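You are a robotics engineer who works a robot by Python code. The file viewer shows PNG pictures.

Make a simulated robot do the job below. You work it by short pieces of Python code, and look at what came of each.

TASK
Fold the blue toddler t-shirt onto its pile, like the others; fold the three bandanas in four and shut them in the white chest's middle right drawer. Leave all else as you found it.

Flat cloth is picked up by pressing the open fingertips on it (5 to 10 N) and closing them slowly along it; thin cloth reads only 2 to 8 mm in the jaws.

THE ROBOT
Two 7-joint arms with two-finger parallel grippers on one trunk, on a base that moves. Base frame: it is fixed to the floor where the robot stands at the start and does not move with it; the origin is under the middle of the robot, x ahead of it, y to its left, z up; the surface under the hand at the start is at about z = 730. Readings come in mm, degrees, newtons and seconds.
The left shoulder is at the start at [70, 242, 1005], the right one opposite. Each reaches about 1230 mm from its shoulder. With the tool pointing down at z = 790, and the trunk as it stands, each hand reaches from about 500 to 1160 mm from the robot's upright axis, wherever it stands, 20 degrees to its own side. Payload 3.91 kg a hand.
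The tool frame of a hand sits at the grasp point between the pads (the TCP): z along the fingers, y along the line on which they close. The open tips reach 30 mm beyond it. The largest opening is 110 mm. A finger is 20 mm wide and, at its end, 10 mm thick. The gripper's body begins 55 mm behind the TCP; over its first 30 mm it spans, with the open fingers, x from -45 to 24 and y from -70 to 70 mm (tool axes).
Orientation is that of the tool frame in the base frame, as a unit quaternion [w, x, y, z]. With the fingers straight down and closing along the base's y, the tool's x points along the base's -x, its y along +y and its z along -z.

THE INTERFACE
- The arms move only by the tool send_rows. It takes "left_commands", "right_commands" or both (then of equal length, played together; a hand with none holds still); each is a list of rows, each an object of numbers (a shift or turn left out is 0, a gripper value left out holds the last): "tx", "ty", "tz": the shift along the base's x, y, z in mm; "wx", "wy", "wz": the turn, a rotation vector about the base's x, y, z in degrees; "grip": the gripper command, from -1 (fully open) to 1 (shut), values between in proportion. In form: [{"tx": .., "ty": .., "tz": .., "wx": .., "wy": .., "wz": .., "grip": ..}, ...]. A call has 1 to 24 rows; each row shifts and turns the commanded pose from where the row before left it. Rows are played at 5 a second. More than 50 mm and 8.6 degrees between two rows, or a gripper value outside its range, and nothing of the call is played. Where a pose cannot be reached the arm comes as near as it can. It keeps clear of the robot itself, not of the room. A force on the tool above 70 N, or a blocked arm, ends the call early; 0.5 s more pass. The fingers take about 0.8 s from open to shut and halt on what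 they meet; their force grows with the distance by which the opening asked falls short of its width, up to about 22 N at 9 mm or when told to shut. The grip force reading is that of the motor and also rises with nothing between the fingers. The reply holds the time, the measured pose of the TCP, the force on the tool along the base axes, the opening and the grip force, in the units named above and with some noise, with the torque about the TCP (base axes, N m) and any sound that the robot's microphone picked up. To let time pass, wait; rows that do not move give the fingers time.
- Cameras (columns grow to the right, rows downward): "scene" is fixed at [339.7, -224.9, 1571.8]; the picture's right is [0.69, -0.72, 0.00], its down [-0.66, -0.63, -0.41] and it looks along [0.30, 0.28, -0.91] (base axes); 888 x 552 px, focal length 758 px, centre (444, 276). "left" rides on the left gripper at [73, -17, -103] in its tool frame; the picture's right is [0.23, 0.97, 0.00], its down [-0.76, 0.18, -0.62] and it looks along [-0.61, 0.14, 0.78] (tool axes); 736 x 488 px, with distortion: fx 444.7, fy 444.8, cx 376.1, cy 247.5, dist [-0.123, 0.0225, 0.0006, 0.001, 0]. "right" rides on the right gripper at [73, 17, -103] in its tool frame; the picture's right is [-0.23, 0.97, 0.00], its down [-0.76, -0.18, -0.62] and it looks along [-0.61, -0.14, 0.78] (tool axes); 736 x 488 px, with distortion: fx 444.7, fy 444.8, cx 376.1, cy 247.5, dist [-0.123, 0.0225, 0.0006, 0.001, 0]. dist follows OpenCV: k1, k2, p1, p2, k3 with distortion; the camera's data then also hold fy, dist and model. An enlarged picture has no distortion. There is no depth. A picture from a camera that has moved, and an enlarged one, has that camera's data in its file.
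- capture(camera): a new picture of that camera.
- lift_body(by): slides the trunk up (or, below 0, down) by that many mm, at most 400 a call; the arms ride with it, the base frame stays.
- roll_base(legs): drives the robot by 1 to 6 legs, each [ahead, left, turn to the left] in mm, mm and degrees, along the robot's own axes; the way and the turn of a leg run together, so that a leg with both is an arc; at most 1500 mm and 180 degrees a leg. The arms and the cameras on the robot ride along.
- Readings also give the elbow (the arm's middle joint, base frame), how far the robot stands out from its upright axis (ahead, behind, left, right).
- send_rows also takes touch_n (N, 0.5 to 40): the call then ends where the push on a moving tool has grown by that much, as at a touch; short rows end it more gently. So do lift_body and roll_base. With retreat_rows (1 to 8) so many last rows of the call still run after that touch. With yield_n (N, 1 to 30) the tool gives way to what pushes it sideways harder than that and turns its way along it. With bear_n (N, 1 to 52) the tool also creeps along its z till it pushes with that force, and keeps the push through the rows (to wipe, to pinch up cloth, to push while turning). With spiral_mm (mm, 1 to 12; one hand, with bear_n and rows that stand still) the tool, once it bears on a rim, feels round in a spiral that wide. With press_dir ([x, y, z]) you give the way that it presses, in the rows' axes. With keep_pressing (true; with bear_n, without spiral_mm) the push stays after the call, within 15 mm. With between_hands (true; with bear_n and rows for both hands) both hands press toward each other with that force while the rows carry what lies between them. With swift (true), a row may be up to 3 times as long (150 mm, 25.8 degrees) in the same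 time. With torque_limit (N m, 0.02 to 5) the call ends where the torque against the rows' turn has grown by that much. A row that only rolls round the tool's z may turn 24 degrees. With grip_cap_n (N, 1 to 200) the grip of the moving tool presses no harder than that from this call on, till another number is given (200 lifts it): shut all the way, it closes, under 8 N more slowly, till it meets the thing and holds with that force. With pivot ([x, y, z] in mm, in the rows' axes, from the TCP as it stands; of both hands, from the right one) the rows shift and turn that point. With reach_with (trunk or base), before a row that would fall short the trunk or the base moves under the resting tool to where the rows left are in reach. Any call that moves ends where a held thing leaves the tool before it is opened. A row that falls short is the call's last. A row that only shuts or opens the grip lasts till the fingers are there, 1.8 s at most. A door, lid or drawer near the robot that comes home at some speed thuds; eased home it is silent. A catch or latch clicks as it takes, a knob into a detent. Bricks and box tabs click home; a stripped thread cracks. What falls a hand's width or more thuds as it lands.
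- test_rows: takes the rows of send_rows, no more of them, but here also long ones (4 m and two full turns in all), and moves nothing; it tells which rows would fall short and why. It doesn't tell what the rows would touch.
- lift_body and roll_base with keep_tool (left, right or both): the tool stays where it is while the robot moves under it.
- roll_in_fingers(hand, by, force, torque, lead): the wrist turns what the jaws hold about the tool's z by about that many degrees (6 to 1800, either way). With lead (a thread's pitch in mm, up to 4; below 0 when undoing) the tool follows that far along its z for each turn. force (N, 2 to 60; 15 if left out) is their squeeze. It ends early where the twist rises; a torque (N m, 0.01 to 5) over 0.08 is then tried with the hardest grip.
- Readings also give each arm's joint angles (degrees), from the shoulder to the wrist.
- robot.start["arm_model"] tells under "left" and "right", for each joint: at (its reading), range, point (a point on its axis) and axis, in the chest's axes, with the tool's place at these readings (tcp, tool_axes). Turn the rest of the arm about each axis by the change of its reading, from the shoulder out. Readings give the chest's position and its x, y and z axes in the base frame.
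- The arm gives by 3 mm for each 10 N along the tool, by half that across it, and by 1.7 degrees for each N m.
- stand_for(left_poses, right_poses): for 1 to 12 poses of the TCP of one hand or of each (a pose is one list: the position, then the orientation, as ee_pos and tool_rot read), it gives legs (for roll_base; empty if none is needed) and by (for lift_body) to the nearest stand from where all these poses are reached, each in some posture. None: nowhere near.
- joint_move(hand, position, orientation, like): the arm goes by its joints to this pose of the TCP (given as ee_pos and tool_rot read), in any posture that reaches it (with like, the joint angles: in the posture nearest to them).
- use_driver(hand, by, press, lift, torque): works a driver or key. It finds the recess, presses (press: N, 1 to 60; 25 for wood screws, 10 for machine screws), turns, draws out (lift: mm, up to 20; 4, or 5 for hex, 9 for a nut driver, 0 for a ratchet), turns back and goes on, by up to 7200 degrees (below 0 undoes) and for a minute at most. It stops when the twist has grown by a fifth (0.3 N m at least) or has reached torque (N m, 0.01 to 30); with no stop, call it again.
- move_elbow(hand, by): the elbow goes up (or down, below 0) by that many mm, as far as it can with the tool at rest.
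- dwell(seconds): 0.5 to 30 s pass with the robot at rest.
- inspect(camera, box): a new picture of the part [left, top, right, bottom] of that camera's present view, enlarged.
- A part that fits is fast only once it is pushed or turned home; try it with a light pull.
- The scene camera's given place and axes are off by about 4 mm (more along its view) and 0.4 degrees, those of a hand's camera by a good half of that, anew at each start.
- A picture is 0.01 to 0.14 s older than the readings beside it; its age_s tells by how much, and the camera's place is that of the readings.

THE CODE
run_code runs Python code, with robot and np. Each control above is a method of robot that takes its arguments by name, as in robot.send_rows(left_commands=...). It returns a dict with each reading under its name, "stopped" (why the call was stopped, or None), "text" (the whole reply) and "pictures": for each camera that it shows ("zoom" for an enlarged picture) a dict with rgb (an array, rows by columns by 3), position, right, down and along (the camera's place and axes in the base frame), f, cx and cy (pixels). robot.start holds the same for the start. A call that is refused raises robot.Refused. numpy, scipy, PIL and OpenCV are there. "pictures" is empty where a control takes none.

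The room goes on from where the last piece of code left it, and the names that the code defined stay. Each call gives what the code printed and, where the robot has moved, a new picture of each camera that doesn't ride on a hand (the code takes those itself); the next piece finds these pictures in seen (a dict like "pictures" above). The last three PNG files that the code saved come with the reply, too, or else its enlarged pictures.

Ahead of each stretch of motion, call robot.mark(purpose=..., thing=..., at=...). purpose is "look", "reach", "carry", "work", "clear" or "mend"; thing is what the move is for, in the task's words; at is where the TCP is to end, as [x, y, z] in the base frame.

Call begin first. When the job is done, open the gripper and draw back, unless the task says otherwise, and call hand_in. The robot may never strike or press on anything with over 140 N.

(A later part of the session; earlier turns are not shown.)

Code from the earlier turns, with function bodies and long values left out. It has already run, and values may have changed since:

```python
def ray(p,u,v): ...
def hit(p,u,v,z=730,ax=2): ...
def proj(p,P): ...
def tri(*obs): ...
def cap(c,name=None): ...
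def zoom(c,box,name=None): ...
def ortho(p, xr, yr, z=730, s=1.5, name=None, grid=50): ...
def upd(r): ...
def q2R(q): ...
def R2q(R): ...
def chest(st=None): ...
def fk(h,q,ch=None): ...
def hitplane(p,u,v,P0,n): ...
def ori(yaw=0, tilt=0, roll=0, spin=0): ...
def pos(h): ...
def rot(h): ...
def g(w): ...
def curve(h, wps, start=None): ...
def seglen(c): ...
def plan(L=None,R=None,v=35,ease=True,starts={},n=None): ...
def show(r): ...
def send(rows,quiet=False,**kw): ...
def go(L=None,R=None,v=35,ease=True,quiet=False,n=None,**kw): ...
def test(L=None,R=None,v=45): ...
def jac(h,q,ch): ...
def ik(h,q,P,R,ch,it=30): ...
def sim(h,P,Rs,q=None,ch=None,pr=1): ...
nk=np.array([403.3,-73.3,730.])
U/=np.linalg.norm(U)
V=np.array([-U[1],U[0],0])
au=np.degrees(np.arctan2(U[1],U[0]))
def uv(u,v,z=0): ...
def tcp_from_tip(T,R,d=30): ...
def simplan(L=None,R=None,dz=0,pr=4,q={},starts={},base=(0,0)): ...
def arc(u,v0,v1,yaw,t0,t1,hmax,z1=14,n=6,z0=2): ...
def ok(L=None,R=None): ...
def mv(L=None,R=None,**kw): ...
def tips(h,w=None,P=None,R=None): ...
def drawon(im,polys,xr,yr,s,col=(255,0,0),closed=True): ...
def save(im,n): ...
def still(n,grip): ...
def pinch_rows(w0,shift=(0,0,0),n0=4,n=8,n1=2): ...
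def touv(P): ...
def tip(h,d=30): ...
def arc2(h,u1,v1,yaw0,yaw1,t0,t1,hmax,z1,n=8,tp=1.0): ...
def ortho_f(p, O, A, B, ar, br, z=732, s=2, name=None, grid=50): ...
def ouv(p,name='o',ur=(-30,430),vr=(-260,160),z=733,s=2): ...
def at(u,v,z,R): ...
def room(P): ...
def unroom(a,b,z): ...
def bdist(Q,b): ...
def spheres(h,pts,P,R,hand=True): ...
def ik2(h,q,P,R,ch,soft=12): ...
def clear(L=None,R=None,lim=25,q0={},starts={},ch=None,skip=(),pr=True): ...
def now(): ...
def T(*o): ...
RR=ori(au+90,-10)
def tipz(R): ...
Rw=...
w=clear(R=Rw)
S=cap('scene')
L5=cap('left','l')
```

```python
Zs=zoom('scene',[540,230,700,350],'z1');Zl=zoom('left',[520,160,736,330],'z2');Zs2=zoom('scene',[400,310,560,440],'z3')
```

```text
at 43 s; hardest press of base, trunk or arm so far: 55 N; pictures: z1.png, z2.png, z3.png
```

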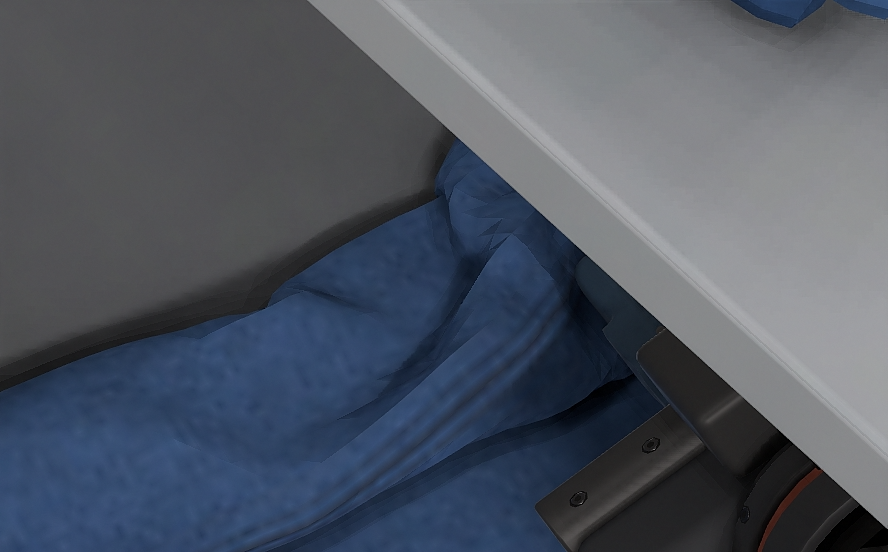

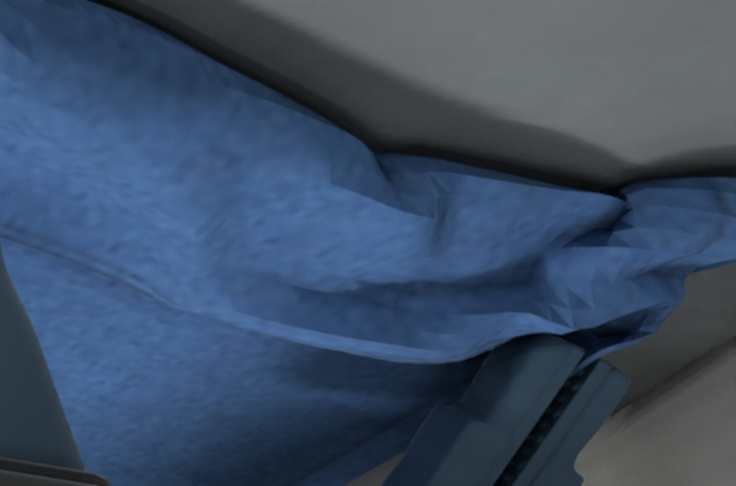

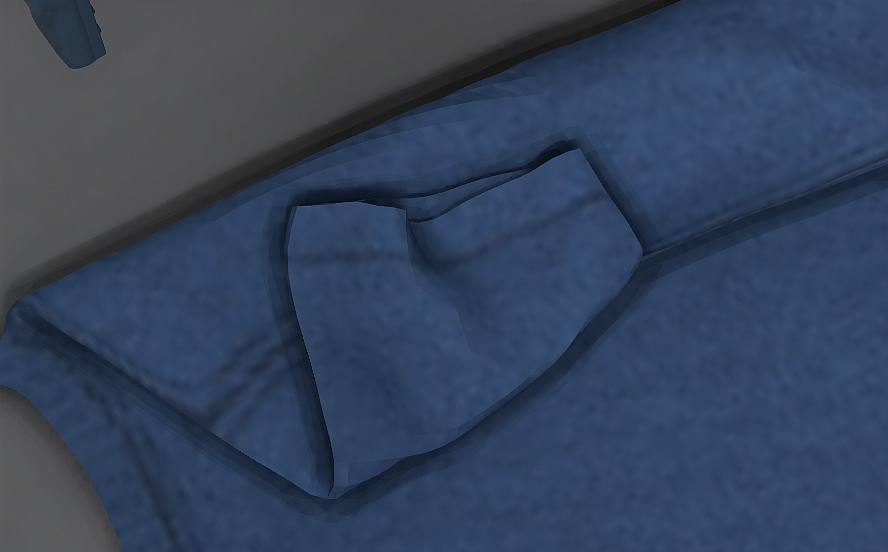

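```python
print(T((Zs2,408,212),(L5,415,168)),T((Zs2,293,207),(L5,391,143)))
RL=ori(au-90,12)
Lw=[at(135,60,45,RL)+(g(24),),at(141,48,24,RL)+(g(22),)]
w=clear(L=Lw)
robot.mark(purpose='mend',thing='blue toddler t-shirt',at=list(map(float,Lw[-1][0])))
r=mv(L=Lw,v=28);L6=cap('left','l');Zl=zoom('left',[250,60,520,240],'z2')
```

```text
(array([143.2,  45.8,   9.9]), [1.7, 1.7]) (array([121. ,  63.1,  12.9]), [1.8, 1.8])
left N 4 err 0.0 q [  74   27 -109  114   68  -61  -12] elb [ 546.  459. 1137.] {'shelf': (45, 'fore2', 2)}
 arm-arm 127 at 4
t 45.0 stopped: None
  left [553.8, -53.2, 786.8] F [0.2, 0.2, 0.2] w 22.3 gf 0.0 elb [543.9, 461.2, 1139.1] q [74, 27, -109, 114, 67, -61, -12]
  right [763.2, -179.5, 767.8] F [-0.9, 0.1, -0.4] w 2.7 gf 22.0 elb [309.6, -631.1, 992.5] q [36, 50, -62, 101, 68, -32, -48]
  chest [12.3, -1.1, 1283.9] base [-1.3, 3.3, 0.2]
at 45 s; hardest press of base, trunk or arm so far: 55 N; pictures: scene, l.png, z2.png
```

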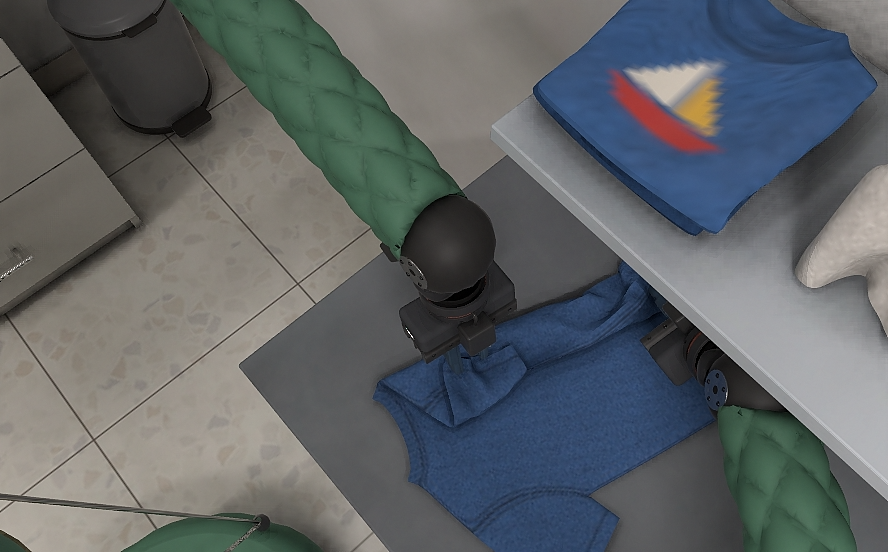

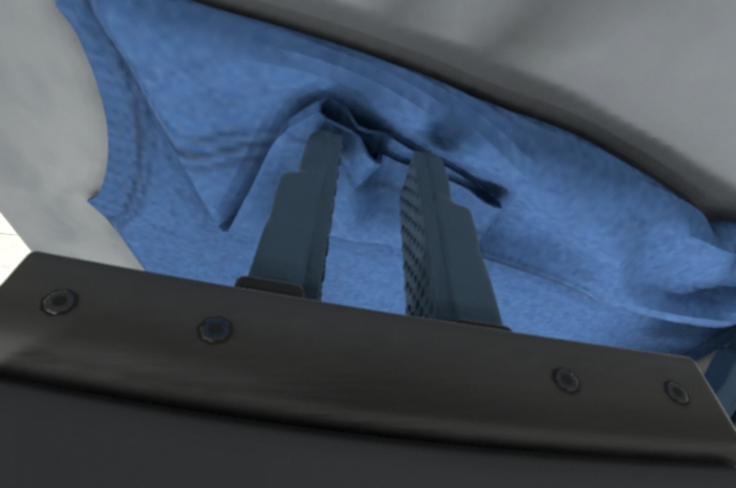

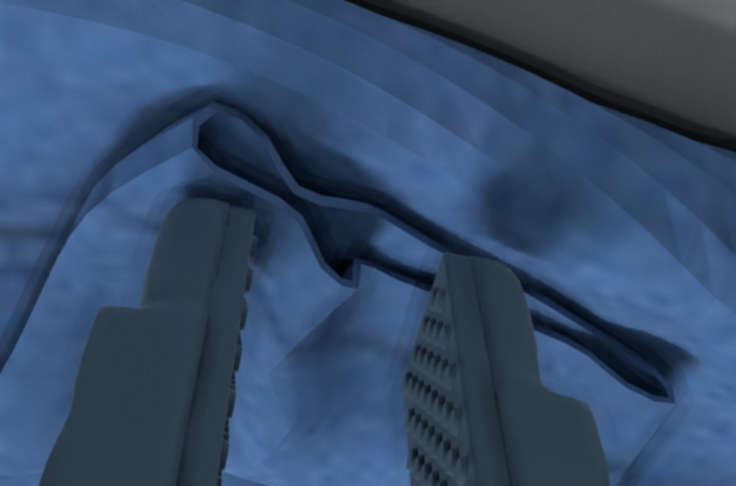

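```python
print(T((Zs2,408,212),(Zl,347,283)),T((Zs2,293,207),(Zl,197,145)),T((Zs2,580,150),(Zl,670,400)),T((Zs2,410,220),(Zl,357,263)))
RL=ori(au-90,5)
robot.mark(purpose='mend',thing='blue toddler t-shirt',at=list(map(float,at(139,45,6,RL)[0])))
r=go(L=[at(139,45,6,RL)+(g(24),)],n=4,quiet=True)
r=send(dict(left_commands=pinch_rows(24,n0=0,n=5,n1=3)))
print(touv(tip('left')));L6=cap('left','l')
```

```text
(array([142.8,  45.2,  13. ]), [1.5, 1.5]) (array([118.4,  62.9,  14. ]), [0.5, 0.5]) (array([194.2,  35.1,  11.9]), [0.6, 0.6]) (array([143.7,  44.5,   7. ]), [1.0, 1.0])
t 49.2 stopped: None
  left [548.8, -58.7, 766.8] F [-0.6, 1.0, 2.4] w 3.1 gf 21.7 elb [557.1, 429.1, 1135.1] q [74, 23, -111, 112, 65, -67, -8]
  right [763.2, -179.3, 767.9] F [0.3, 0.1, -0.1] w 2.7 gf 22.0 elb [309.6, -631.1, 992.5] q [36, 50, -62, 101, 68, -32, -48]
  chest [12.0, -1.3, 1283.9] base [-1.3, 3.3, 0.2]
[138.   46.    6.9]
at 49 s; hardest press of base, trunk or arm so far: 55 N; pictures: scene, l.png
```

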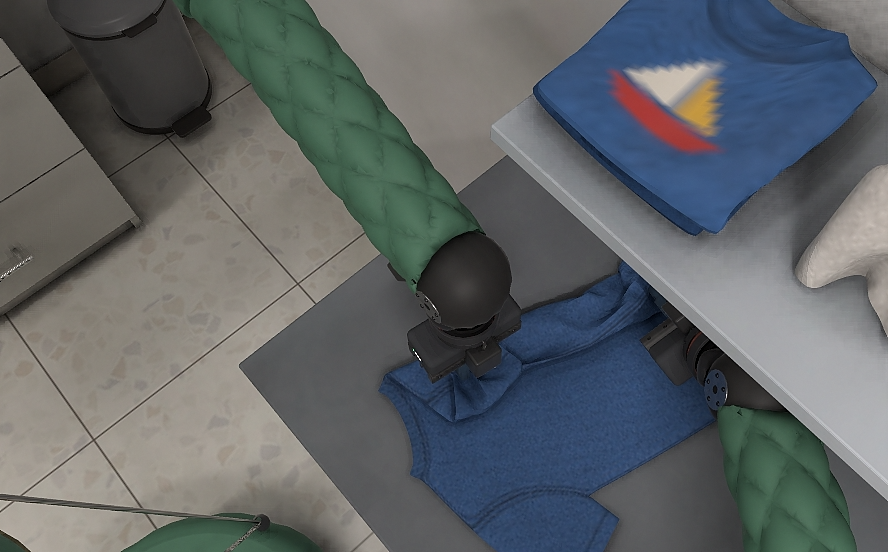

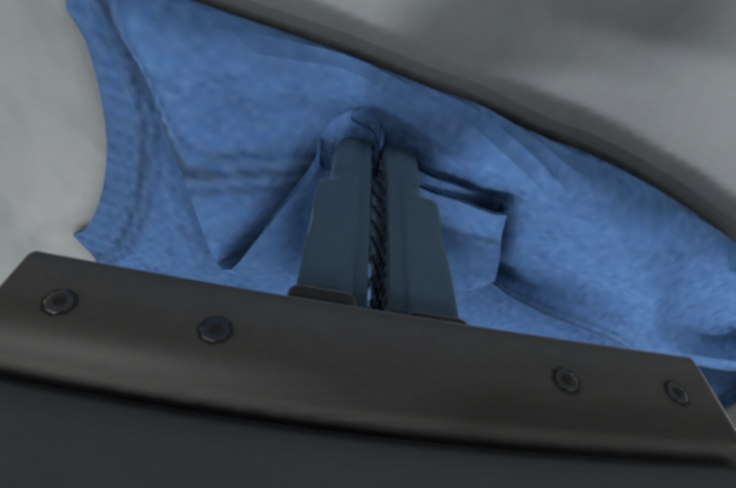

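```python
Lw=[at(140,55,35,ori(au-90,5)),at(142,75,60,ori(au-90,8))]
Rw=[at(376,20,32,ori(au+90,34,-20)),at(366,52,48,ori(au+90,18,-14))]
w=clear(L=Lw,R=Rw)
robot.mark(purpose='mend',thing='blue toddler t-shirt',at=list(map(float,Lw[-1][0])))
r=mv(L=Lw,R=Rw,v=25);L6=cap('left','l');R6=cap('right','r');zoom('scene',[350,230,700,500],'z1');
```

```text
left N 6 err 0.2 q [  77   29 -108  117   70  -66  -11] elb [ 549.  473. 1166.] {'shelf': (34, 'fore2', 6)}
right N 6 err 0.1 q [ 47  40 -66 105  51 -70 -21] elb [ 401. -565.  997.] {'shelf': (43, 'fore2', 6), 'wall': (30, 'body', 6), 'table': (27, 'cam', 0)}
 arm-arm 70 at 6
t 51.3 stopped: None
  left [560.6, -29.0, 818.9] F [0.1, -0.1, 0.3] w 3.1 gf 21.8 elb [548.8, 472.4, 1164.6] q [78, 29, -109, 117, 69, -66, -11]
  right [761.5, -122.5, 812.6] F [-0.1, -0.4, 1.3] w 2.7 gf 21.6 elb [396.0, -570.4, 1004.5] q [47, 41, -66, 105, 50, -69, -20]
  chest [12.3, -0.7, 1282.6] base [-1.3, 3.3, 0.2]
at 51 s; hardest press of base, trunk or arm so far: 55 N; pictures: scene, l.png, r.png, z1.png
```

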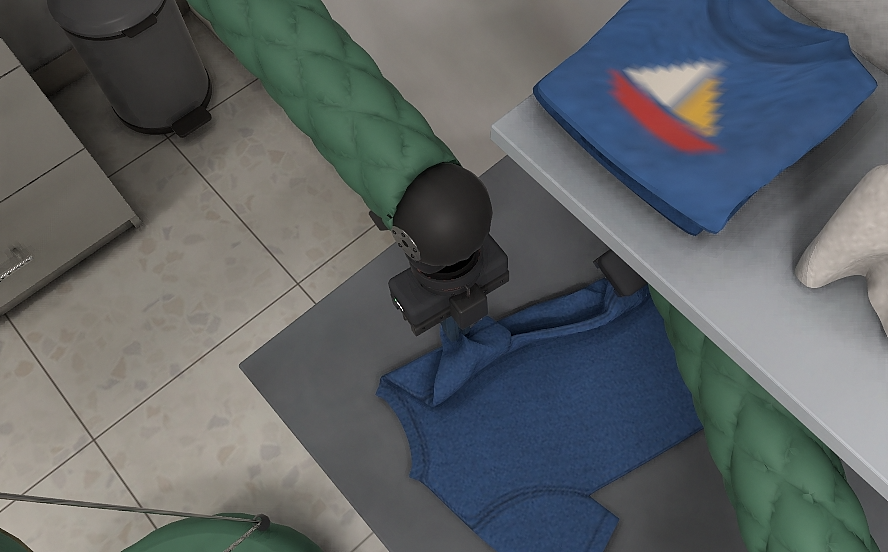

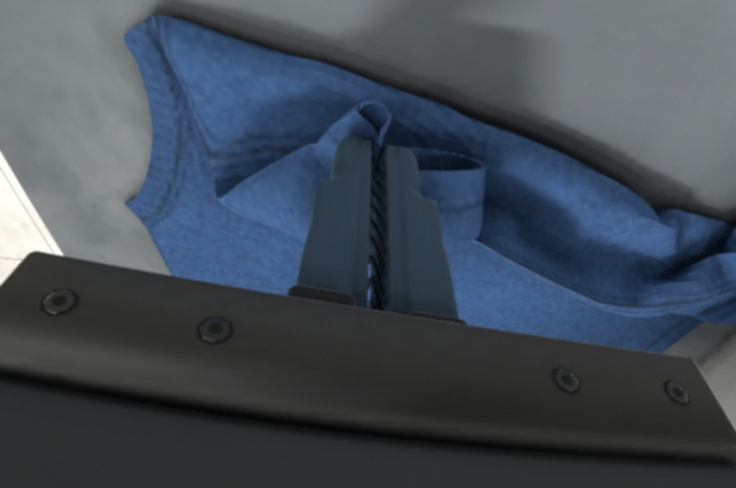

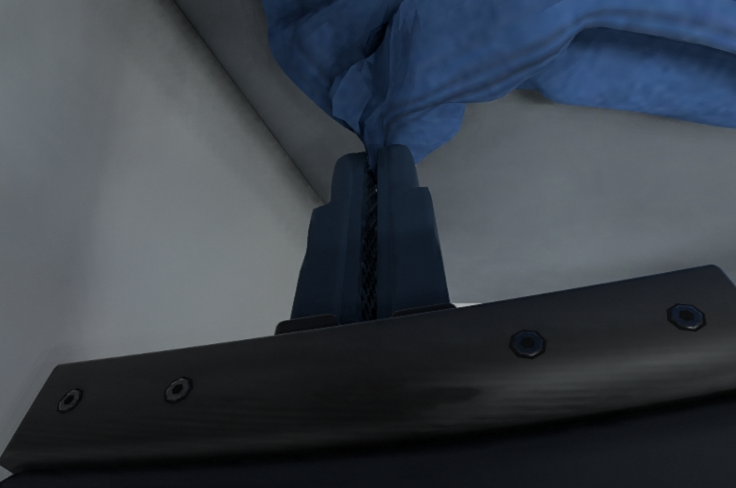

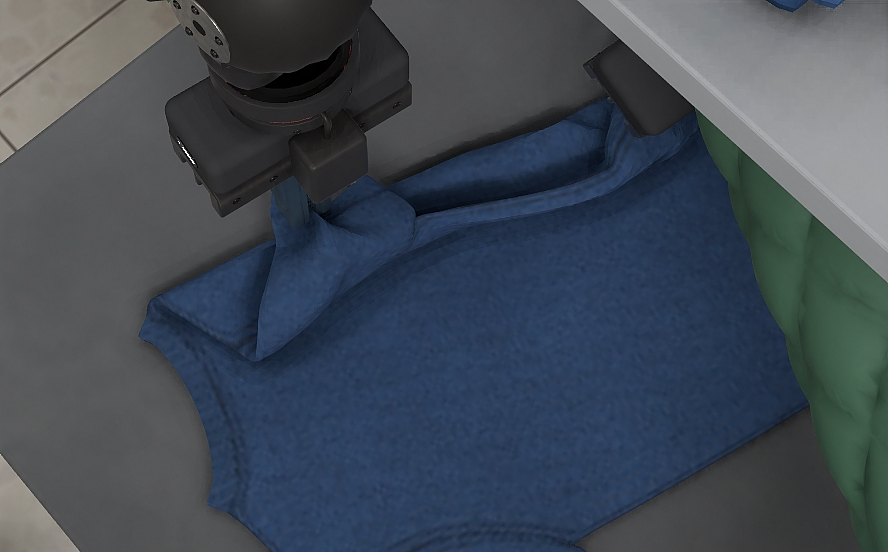

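```python
Lw=[at(148,130,85,ori(au-90,14)),at(150,190,55,ori(au-90,22)),at(135,228,20,ori(au-90,26)),at(112,250,12,ori(au-86,28))]
Rw=[at(366,85,55,ori(au+90,8,-12)),at(364,125,36,ori(au+92,-4,-10)),at(354,155,14,ori(au+95,-10,-6)),at(336,182,6,ori(au+98,-10,0))]
w=clear(L=Lw,R=Rw)
if w>5:
    robot.mark(purpose='mend',thing='blue toddler t-shirt',at=list(map(float,Lw[-1][0])))
    r=mv(L=Lw,R=Rw,v=20);L6=cap('left','l');R6=cap('right','r');S=cap('scene');ouv(S,vr=(-220,300),s=1.7)
```

```text
left N 8 err 0.1 q [  70   54 -107  117   83  -44  -41] elb [ 396.  660. 1156.] {'shelf': (31, 'fore2', 1)}
right N 8 err 0.0 q [ 56  17 -77  84  54 -97 -21] elb [ 517. -368.  996.] {'shelf': (27, 'upper', 7), 'pile': (59, 'fore2', 3), 'stuff': (56, 'fore1', 4), 'wall': (8, 'body', 6)}
 arm-arm 68 at 2
t 55.0 stopped: None
  left [571.7, 159.2, 772.4] F [-0.5, -0.3, -0.2] w 3.1 gf 22.0 elb [393.6, 657.1, 1158.1] q [70, 54, -107, 117, 82, -44, -41]
  right [774.8, 35.1, 766.3] F [1.0, -0.6, 0.9] w 2.7 gf 22.3 elb [513.8, -359.9, 994.9] q [56, 17, -76, 83, 53, -97, -22]
  chest [12.5, 6.0, 1284.9] base [-1.3, 3.3, 0.2]
at 55 s; hardest press of base, trunk or arm so far: 55 N; pictures: scene, l.png, r.png, o.png
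```

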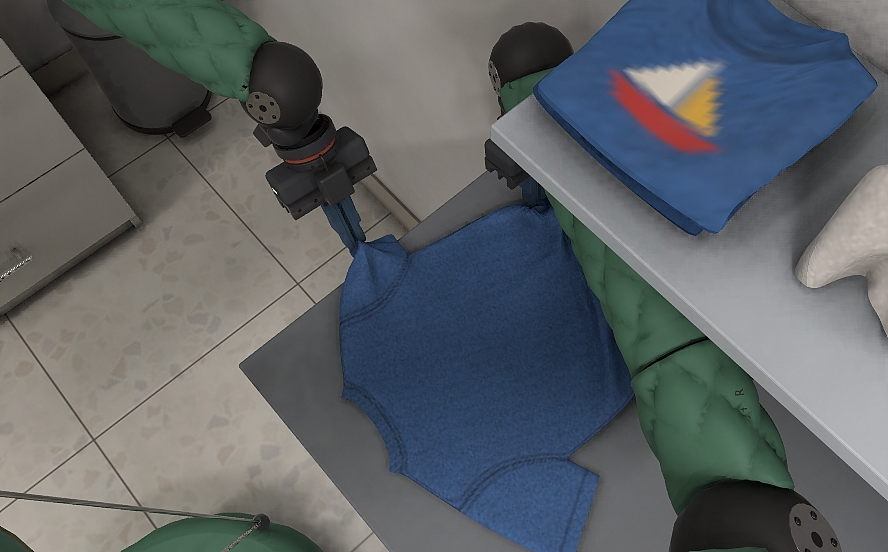

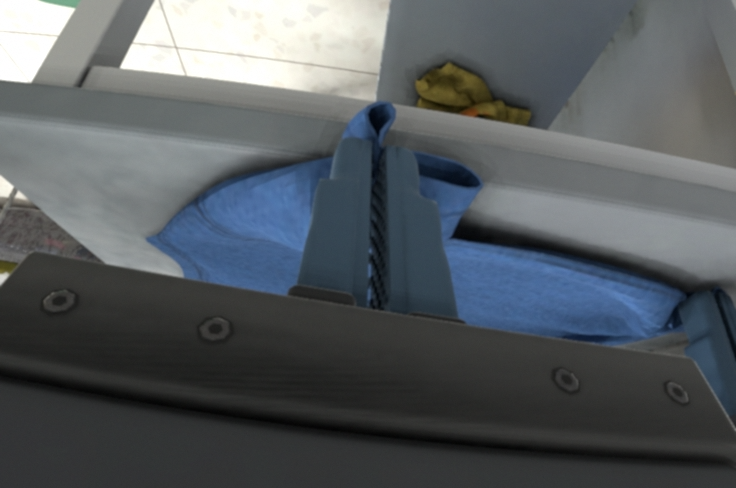

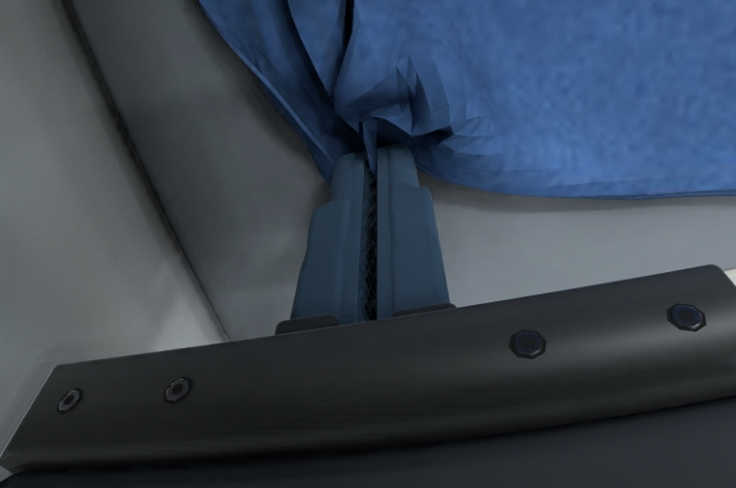

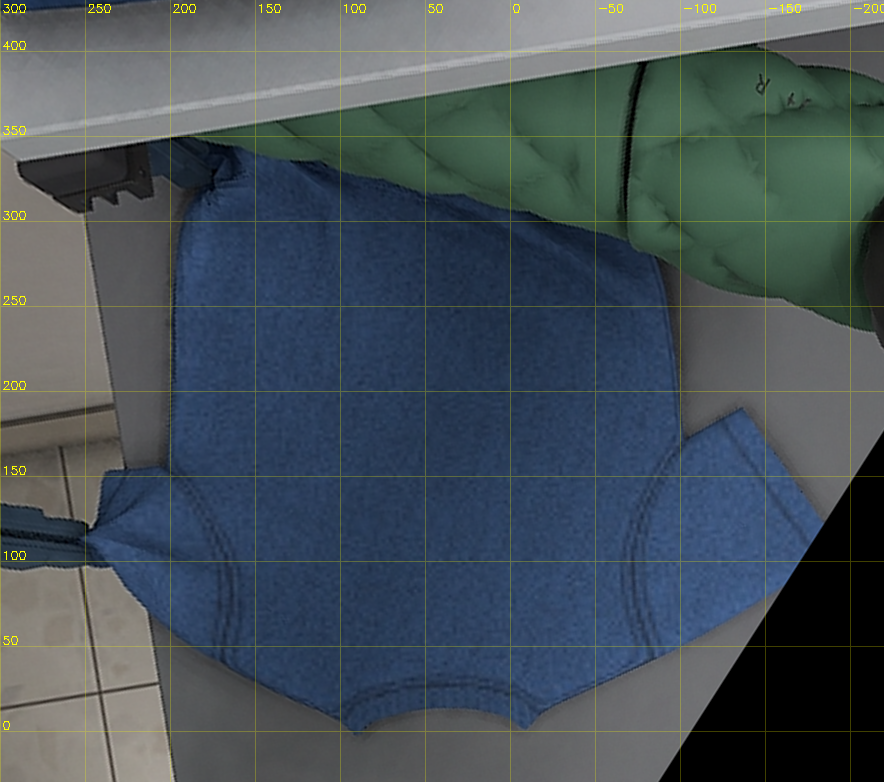

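```python
Rw=[at(336,182,4,ori(au+98,-10))+(g(22),),at(334,184,25,ori(au+98,-5))+(g(34),),at(325,175,62,ori(au+95,8))+(g(34),)]
w=clear(R=Rw)
if w>5:
    robot.mark(purpose='mend',thing='blue toddler t-shirt',at=list(map(float,Rw[-1][0])))
    r=mv(R=Rw,v=16);R6=cap('right','r');Zs=zoom('scene',[470,160,630,280],'z1');Zl=zoom('left',[540,230,736,370],'z2')
```

```text
right N 5 err 0.0 q [ 52  25 -67  95  59 -88 -20] elb [ 481. -431.  986.] {'shelf': (24, 'fore2', 5), 'pile': (51, 'fore2', 5), 'wall': (13, 'body', 0)}
 arm-arm 106 at 0
t 57.8 stopped: None
  left [571.7, 159.0, 772.4] F [0.3, 0.5, 0.6] w 3.1 gf 22.3 elb [391.5, 660.3, 1156.9] q [70, 54, -106, 117, 82, -44, -41]
  right [757.4, 13.6, 822.9] F [0.5, -0.7, 0.2] w 33.6 gf 0.1 elb [481.1, -438.1, 987.7] q [52, 25, -68, 95, 59, -88, -20]
  chest [12.2, 2.2, 1284.1] base [-1.3, 3.3, 0.2]
at 58 s; hardest press of base, trunk or arm so far: 55 N; pictures: scene, r.png, z1.png, z2.png
```

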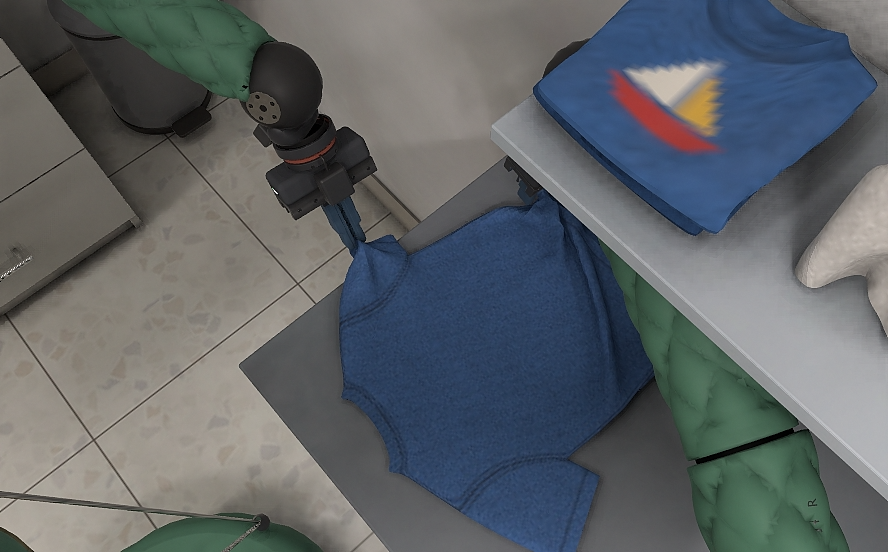

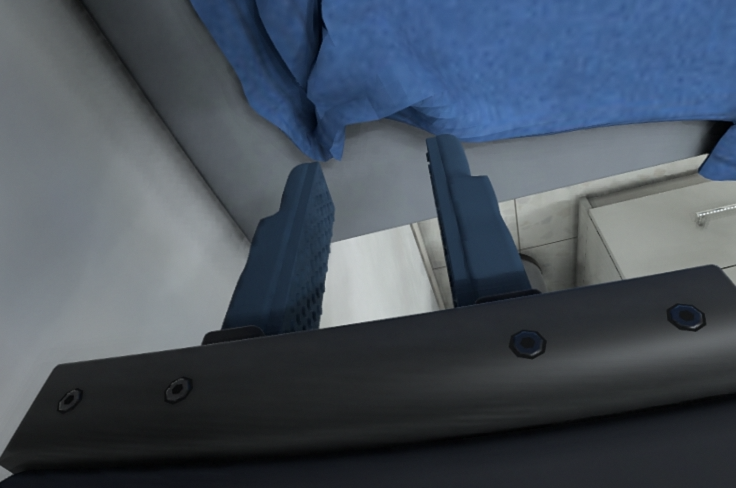

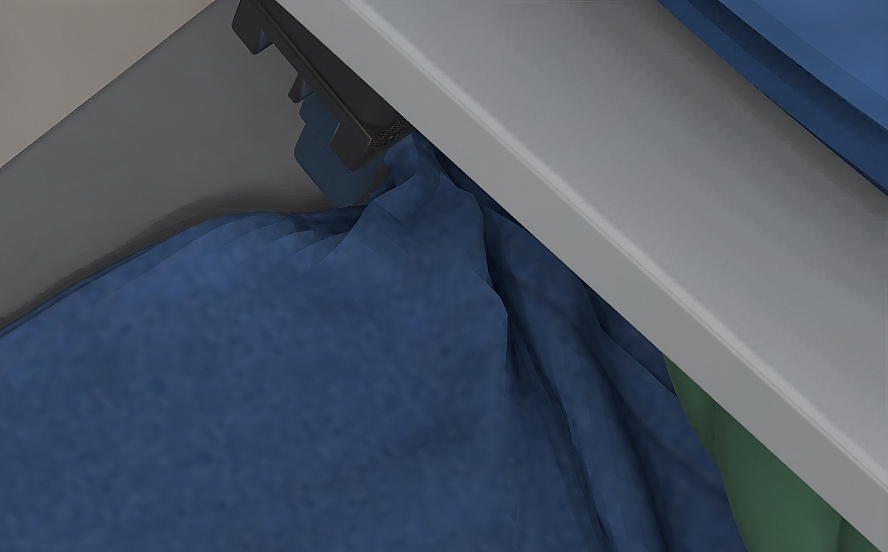

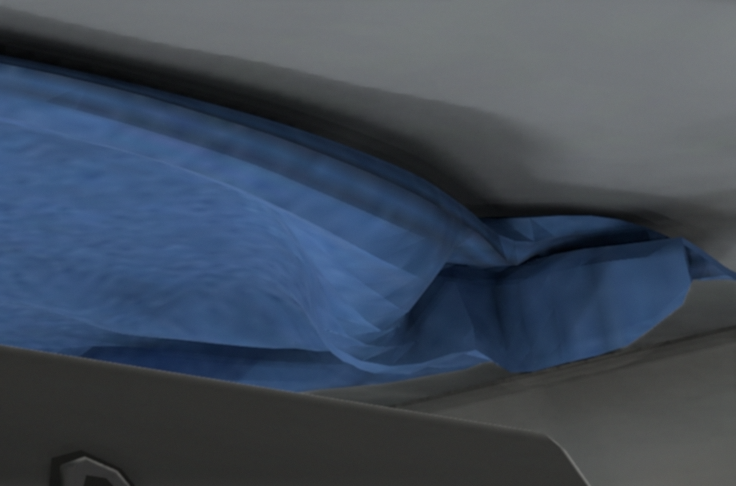

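```python
Zr=zoom('right',[220,40,460,200],'z2')
ortho_f(R6,nk,U,V,(230,410),(90,260),z=740,s=4.5,name='o',grid=20)
```

```text
at 58 s; hardest press of base, trunk or arm so far: 55 N; pictures: z2.png, o.png
```

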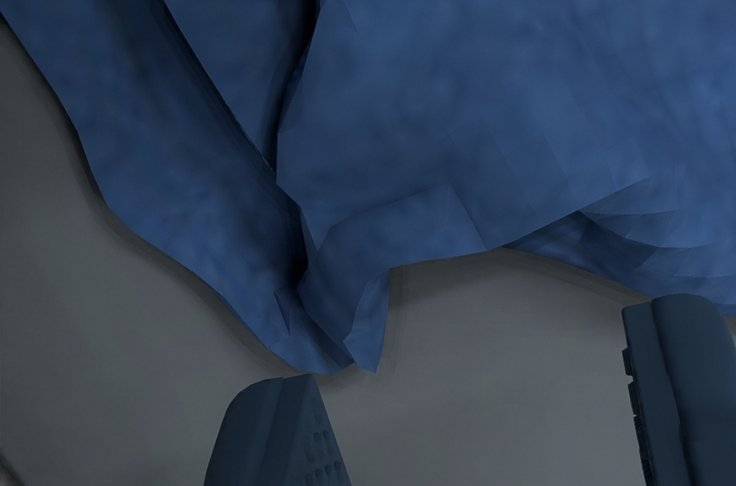

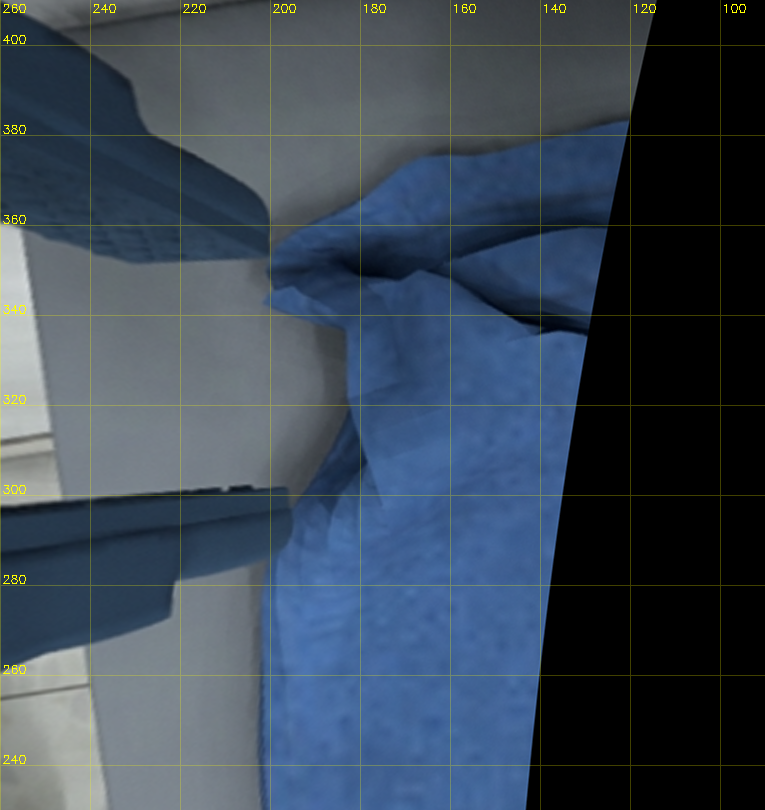

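```python
RR=ori(101,-16)
Rw=[at(343,188,35,ori(92,-8))+(g(30),),at(349,190,5,RR)+(g(28),)]
w=clear(R=Rw)
if w>2:
    robot.mark(purpose='mend',thing='blue toddler t-shirt',at=list(map(float,Rw[-1][0])))
    r=mv(R=Rw,v=18,quiet=True);R6=cap('right','r0')
    r=send(dict(right_commands=pinch_rows(28,(0,0,0),n0=3,n=6,n1=3)),bear_n=5,press_dir=[0,0,-1])
    print(touv(tip('right')));R7=cap('right','r')
```

```text
right N 7 err 0.2 q [ 60  16 -82  82  52 -97 -36] elb [ 534. -348. 1021.] {'shelf': (-1, 'upper', 7), 'pile': (51, 'fore2', 0), 'stuff': (30, 'upper', 7), 'wall': (3, 'body', 6)}
 arm-arm 107 at 7
at 58 s; hardest press of base, trunk or arm so far: 55 N; pictures: none, as the robot has not moved
```

```python
for yaw,t,ro in [(101,-8,-4),(95,-6,-6),(60,15,0),(55,22,0),(70,12,-4)]:
    RR=ori(yaw,t,ro);print(yaw,t,ro)
    clear(R=[at(343,188,35,RR)+(g(30),),at(349,190,5,RR)+(g(28),)])
```

```text
101 -8 -4
right N 7 err 0.2 q [ 57  19 -79  85  51 -91 -36] elb [ 518. -379. 1008.] {'shelf': (9, 'upper', 5), 'pile': (51, 'fore2', 1), 'stuff': (40, 'upper', 5), 'wall': (6, 'body', 7)}
 arm-arm 118 at 7
95 -6 -6
right N 6 err 0.1 q [ 56  20 -78  87  50 -90 -30] elb [ 512. -385. 1001.] {'shelf': (18, 'upper', 4), 'pile': (51, 'fore2', 1), 'stuff': (49, 'upper', 4), 'wall': (9, 'body', 6)}
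 arm-arm 115 at 6
60 15 0
right N 6 err 0.0 q [ 46  23 -65  91  52 -79  -3] elb [ 455. -422.  946.] {'shelf': (24, 'fore2', 0), 'pile': (51, 'fore2', 0), 'wall': (6, 'body', 6)}
 arm-arm 125 at 4
55 22 0
right N 7 err 0.0 q [ 43  25 -62  93  48 -73   1] elb [ 432. -437.  930.] {'shelf': (24, 'fore2', 0), 'pile': (51, 'fore2', 0), 'wall': (14, 'body', 7)}
 arm-arm 126 at 4
70 12 -4
right N 4 err 0.0 q [ 49  23 -68  90  51 -80 -12] elb [ 466. -420.  959.] {'shelf': (24, 'fore2', 0), 'pile': (51, 'fore2', 0), 'wall': (8, 'body', 4)}
 arm-arm 122 at 3
at 58 s; hardest press of base, trunk or arm so far: 55 N; pictures: none, as the robot has not moved
```

```python
RR=ori(60,16)
Rw=[at(343,188,35,RR)+(g(32),),at(348,194,4,RR)+(g(32),)]
w=clear(R=Rw)
if w>2:
    robot.mark(purpose='mend',thing='blue toddler t-shirt',at=list(map(float,Rw[-1][0])))
    r=mv(R=Rw,v=20,quiet=True);R6=cap('right','r0')
    r=send(dict(right_commands=pinch_rows(32,(0,0,0),n0=3,n=6,n1=3)),bear_n=5,press_dir=[0,0,-1])
    print(touv(tip('right')));R7=cap('right','r')
```

```text
right N 6 err 0.0 q [ 46  23 -64  91  51 -78  -3] elb [ 453. -422.  943.] {'shelf': (24, 'fore2', 0), 'pile': (51, 'fore2', 0), 'wall': (7, 'body', 6)}
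 arm-arm 125 at 5
t 64.8 stopped: None
  left [571.7, 159.0, 772.4] F [-0.1, -1.1, 0.6] w 3.1 gf 22.5 elb [391.5, 660.3, 1156.9] q [70, 54, -106, 117, 82, -44, -41]
  right [785.0, 27.0, 763.2] F [-0.4, 0.3, 5.5] w 3.0 gf 21.6 elb [451.6, -421.9, 940.0] q [46, 23, -64, 90, 51, -78, -4]
  chest [11.2, 4.7, 1283.2] base [-1.3, 3.3, 0.2]
[349.6 195.6   4.4]
at 65 s; hardest press of base, trunk or arm so far: 55 N; pictures: scene, r0.png, r.png
```

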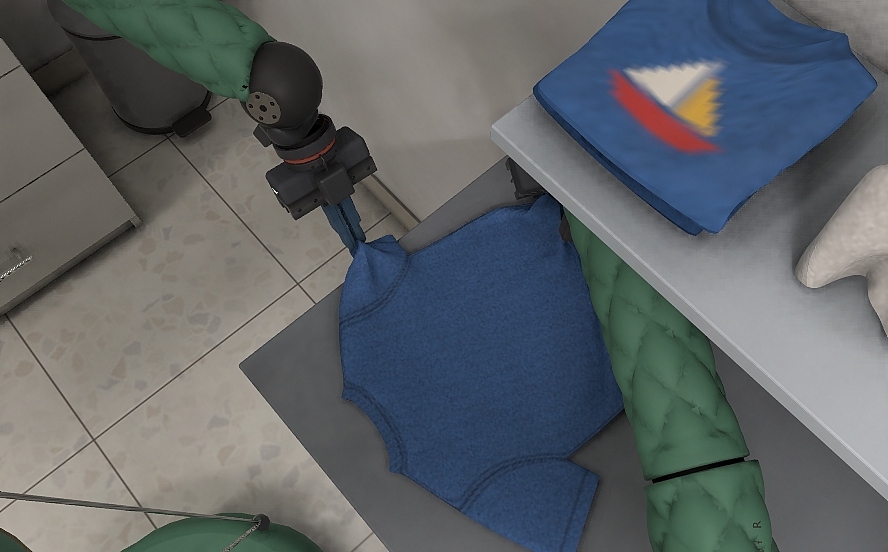

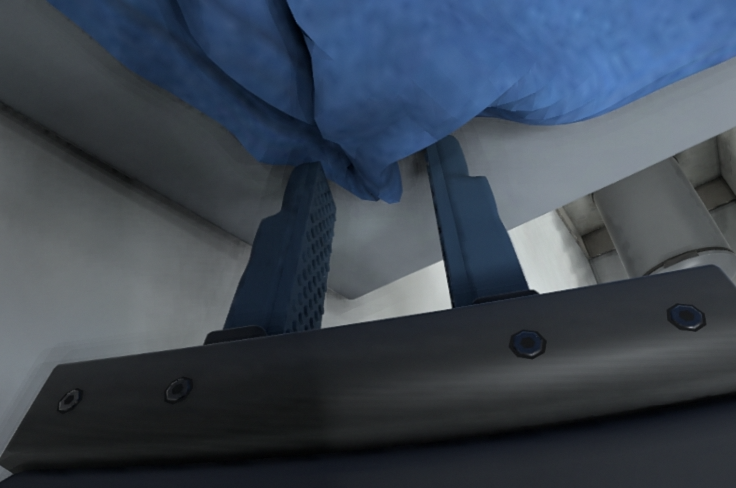

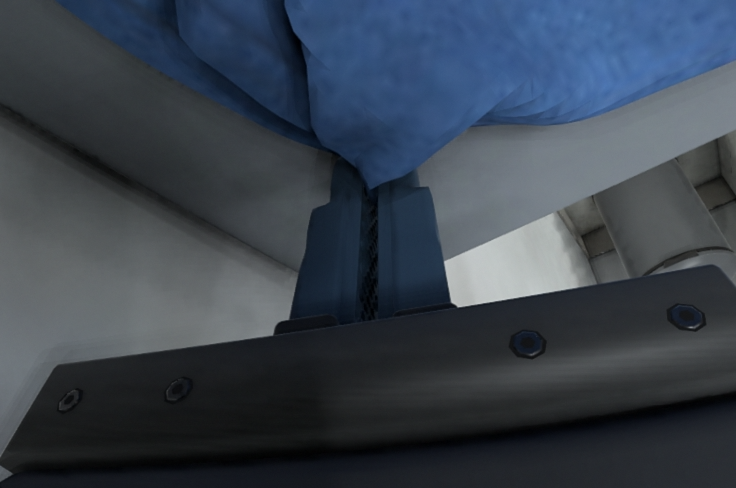

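```python
Rw=[at(362,200,18,ori(62,16,-10)),at(384,208,10,ori(64,14,-20))]
w=clear(R=Rw)
if w>5:
    robot.mark(purpose='mend',thing='blue toddler t-shirt',at=list(map(float,Rw[-1][0])))
    r=mv(R=Rw,v=18);R7=cap('right','r');S=cap('scene');ouv(S,vr=(-220,300),s=1.7);L7=cap('left','l')
```

```text
right N 5 err 0.0 q [ 49  22 -70  91  33 -77  -2] elb [ 471. -406.  958.] {'wall': (-1, 'body', 5)}
 arm-arm 115 at 5
at 65 s; hardest press of base, trunk or arm so far: 55 N; pictures: none, as the robot has not moved
```

```python
Rw=[at(362,200,18,ori(58,19,-12)),at(383,208,10,ori(55,24,-24))]
w=clear(R=Rw)
if w>5:
    robot.mark(purpose='mend',thing='blue toddler t-shirt',at=list(map(float,Rw[-1][0])))
    r=mv(R=Rw,v=22);R7=cap('right','r');S=cap('scene');ouv(S,vr=(-220,300),s=1.7);L7=cap('left','l')
```

```text
right N 6 err 0.0 q [ 46  24 -69  95  24 -72   6] elb [ 447. -420.  938.] {'wall': (6, 'body', 0), 'table': (53, 'body', 6)}
 arm-arm 105 at 6
t 66.8 stopped: None
  left [571.9, 159.0, 772.5] F [0.6, 0.4, -0.8] w 3.1 gf 22.3 elb [391.5, 660.3, 1156.9] q [70, 54, -106, 117, 82, -44, -41]
  right [809.5, 35.3, 771.9] F [-1.5, -0.6, 0.0] w 3.0 gf 22.0 elb [443.6, -422.1, 934.5] q [45, 23, -69, 95, 23, -72, 6]
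  chest [11.7, 4.9, 1283.2] base [-1.3, 3.3, 0.2]
at 67 s; hardest press of base, trunk or arm so far: 55 N; pictures: scene, r.png, o.png, l.png
```

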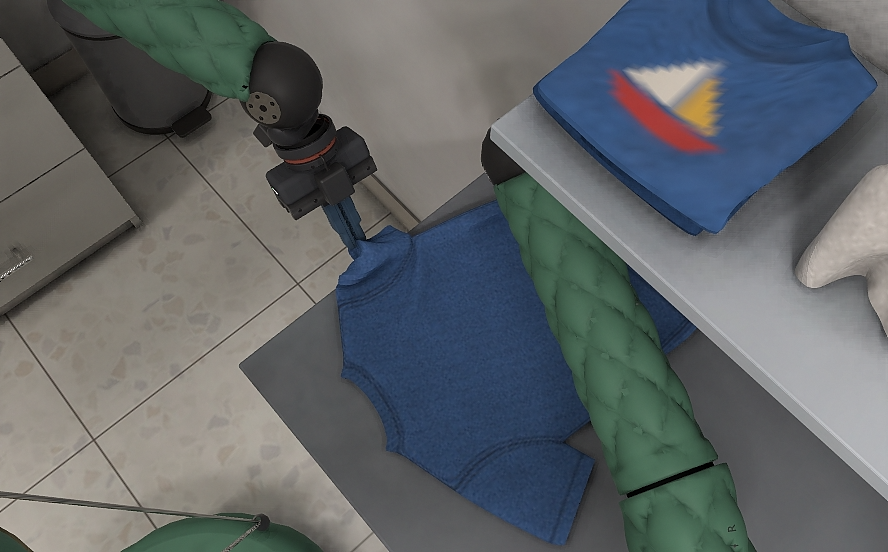

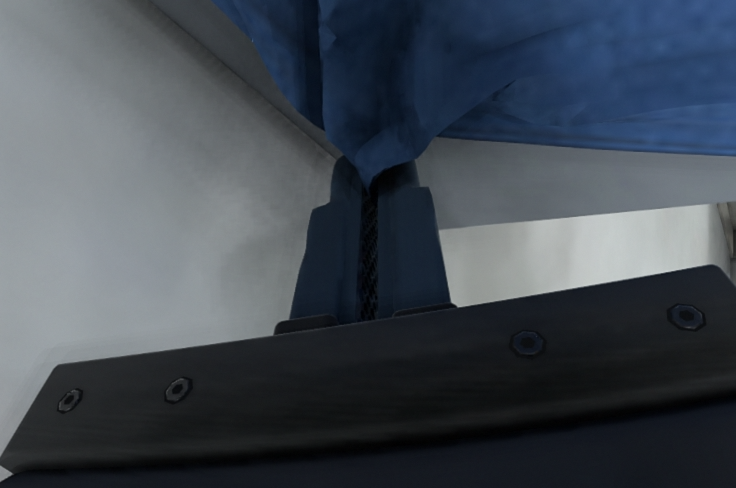

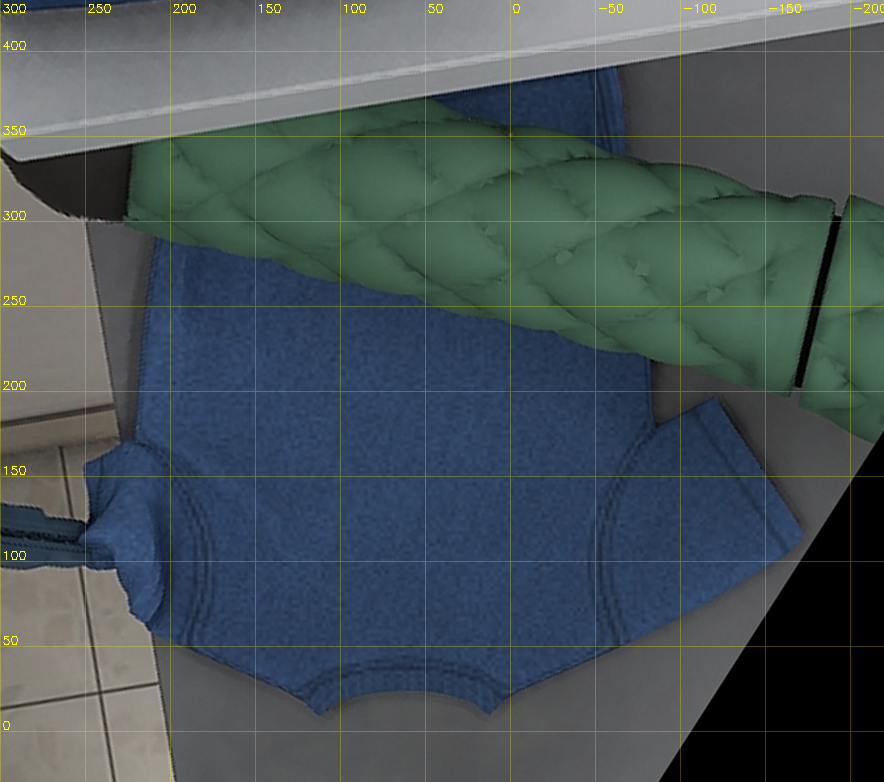

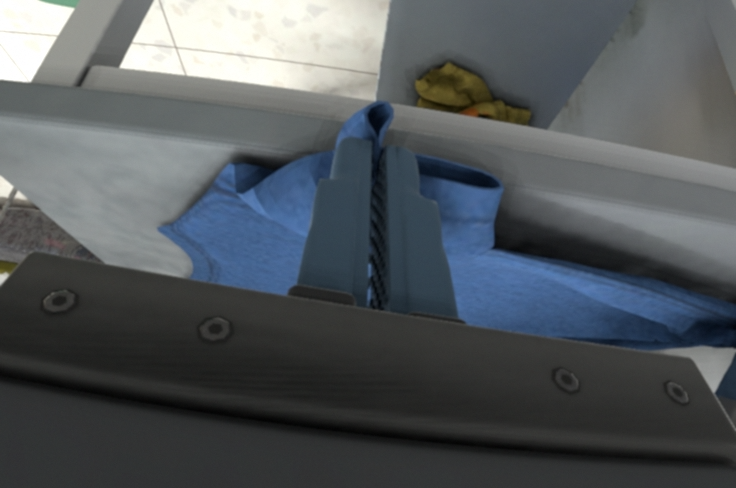

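```python
Lw=[at(122,240,45,ori(au-88,22)),at(130,195,85,ori(au-88,8)),at(133,135,90,ori(au-88,-8)),at(133,88,55,ori(au-88,-22)),at(133,70,18,ori(au-88,-30))]
Rw=[at(381,203,25,ori(60,22,-22)),at(381,185,42,ori(65,26,-22)),at(381,160,46,ori(72,33,-22)),at(381,138,33,ori(77,42,-22)),at(381,126,13,ori(78,48,-22))]
w=clear(L=Lw,R=Rw)
if w>5:
    robot.mark(purpose='work',thing='blue toddler t-shirt',at=list(map(float,Lw[-1][0])))
    r=mv(L=Lw,R=Rw,v=24);R7=cap('right','r');S=cap('scene');ouv(S,vr=(-220,300),s=1.7);L7=cap('left','l');now()
```

```text
left N 11 err 0.1 q [  79    9 -118  106   71  -96    2] elb [ 599.  301. 1164.] {'shelf': (13, 'fore2', 8), 'pile': (46, 'fore2', 8)}
right N 11 err 0.1 q [ 44  41 -69  97  66 -31 -42] elb [ 385. -561.  983.] {'wall': (10, 'body', 11), 'table': (28, 'cam', 11)}
 arm-arm 55 at 7
t 71.1 stopped: None
  left [547.5, -53.8, 779.2] F [0.1, -0.1, 0.1] w 3.1 gf 22.3 elb [597.1, 301.1, 1166.2] q [79, 9, -118, 107, 71, -96, 3]
  right [791.1, -62.3, 772.4] F [-0.4, 1.0, 0.9] w 3.0 gf 22.1 elb [384.1, -562.9, 978.9] q [44, 40, -69, 97, 64, -32, -40]
  chest [12.8, -2.4, 1283.3] base [-1.3, 3.3, 0.2]
left {'shelf': (24, 'fore2'), 'pile': (56, 'fore2')}
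right {'wall': (10, 'body'), 'table': (27, 'cam')}
at 71 s; hardest press of base, trunk or arm so far: 55 N; pictures: scene, r.png, o.png, l.png
```

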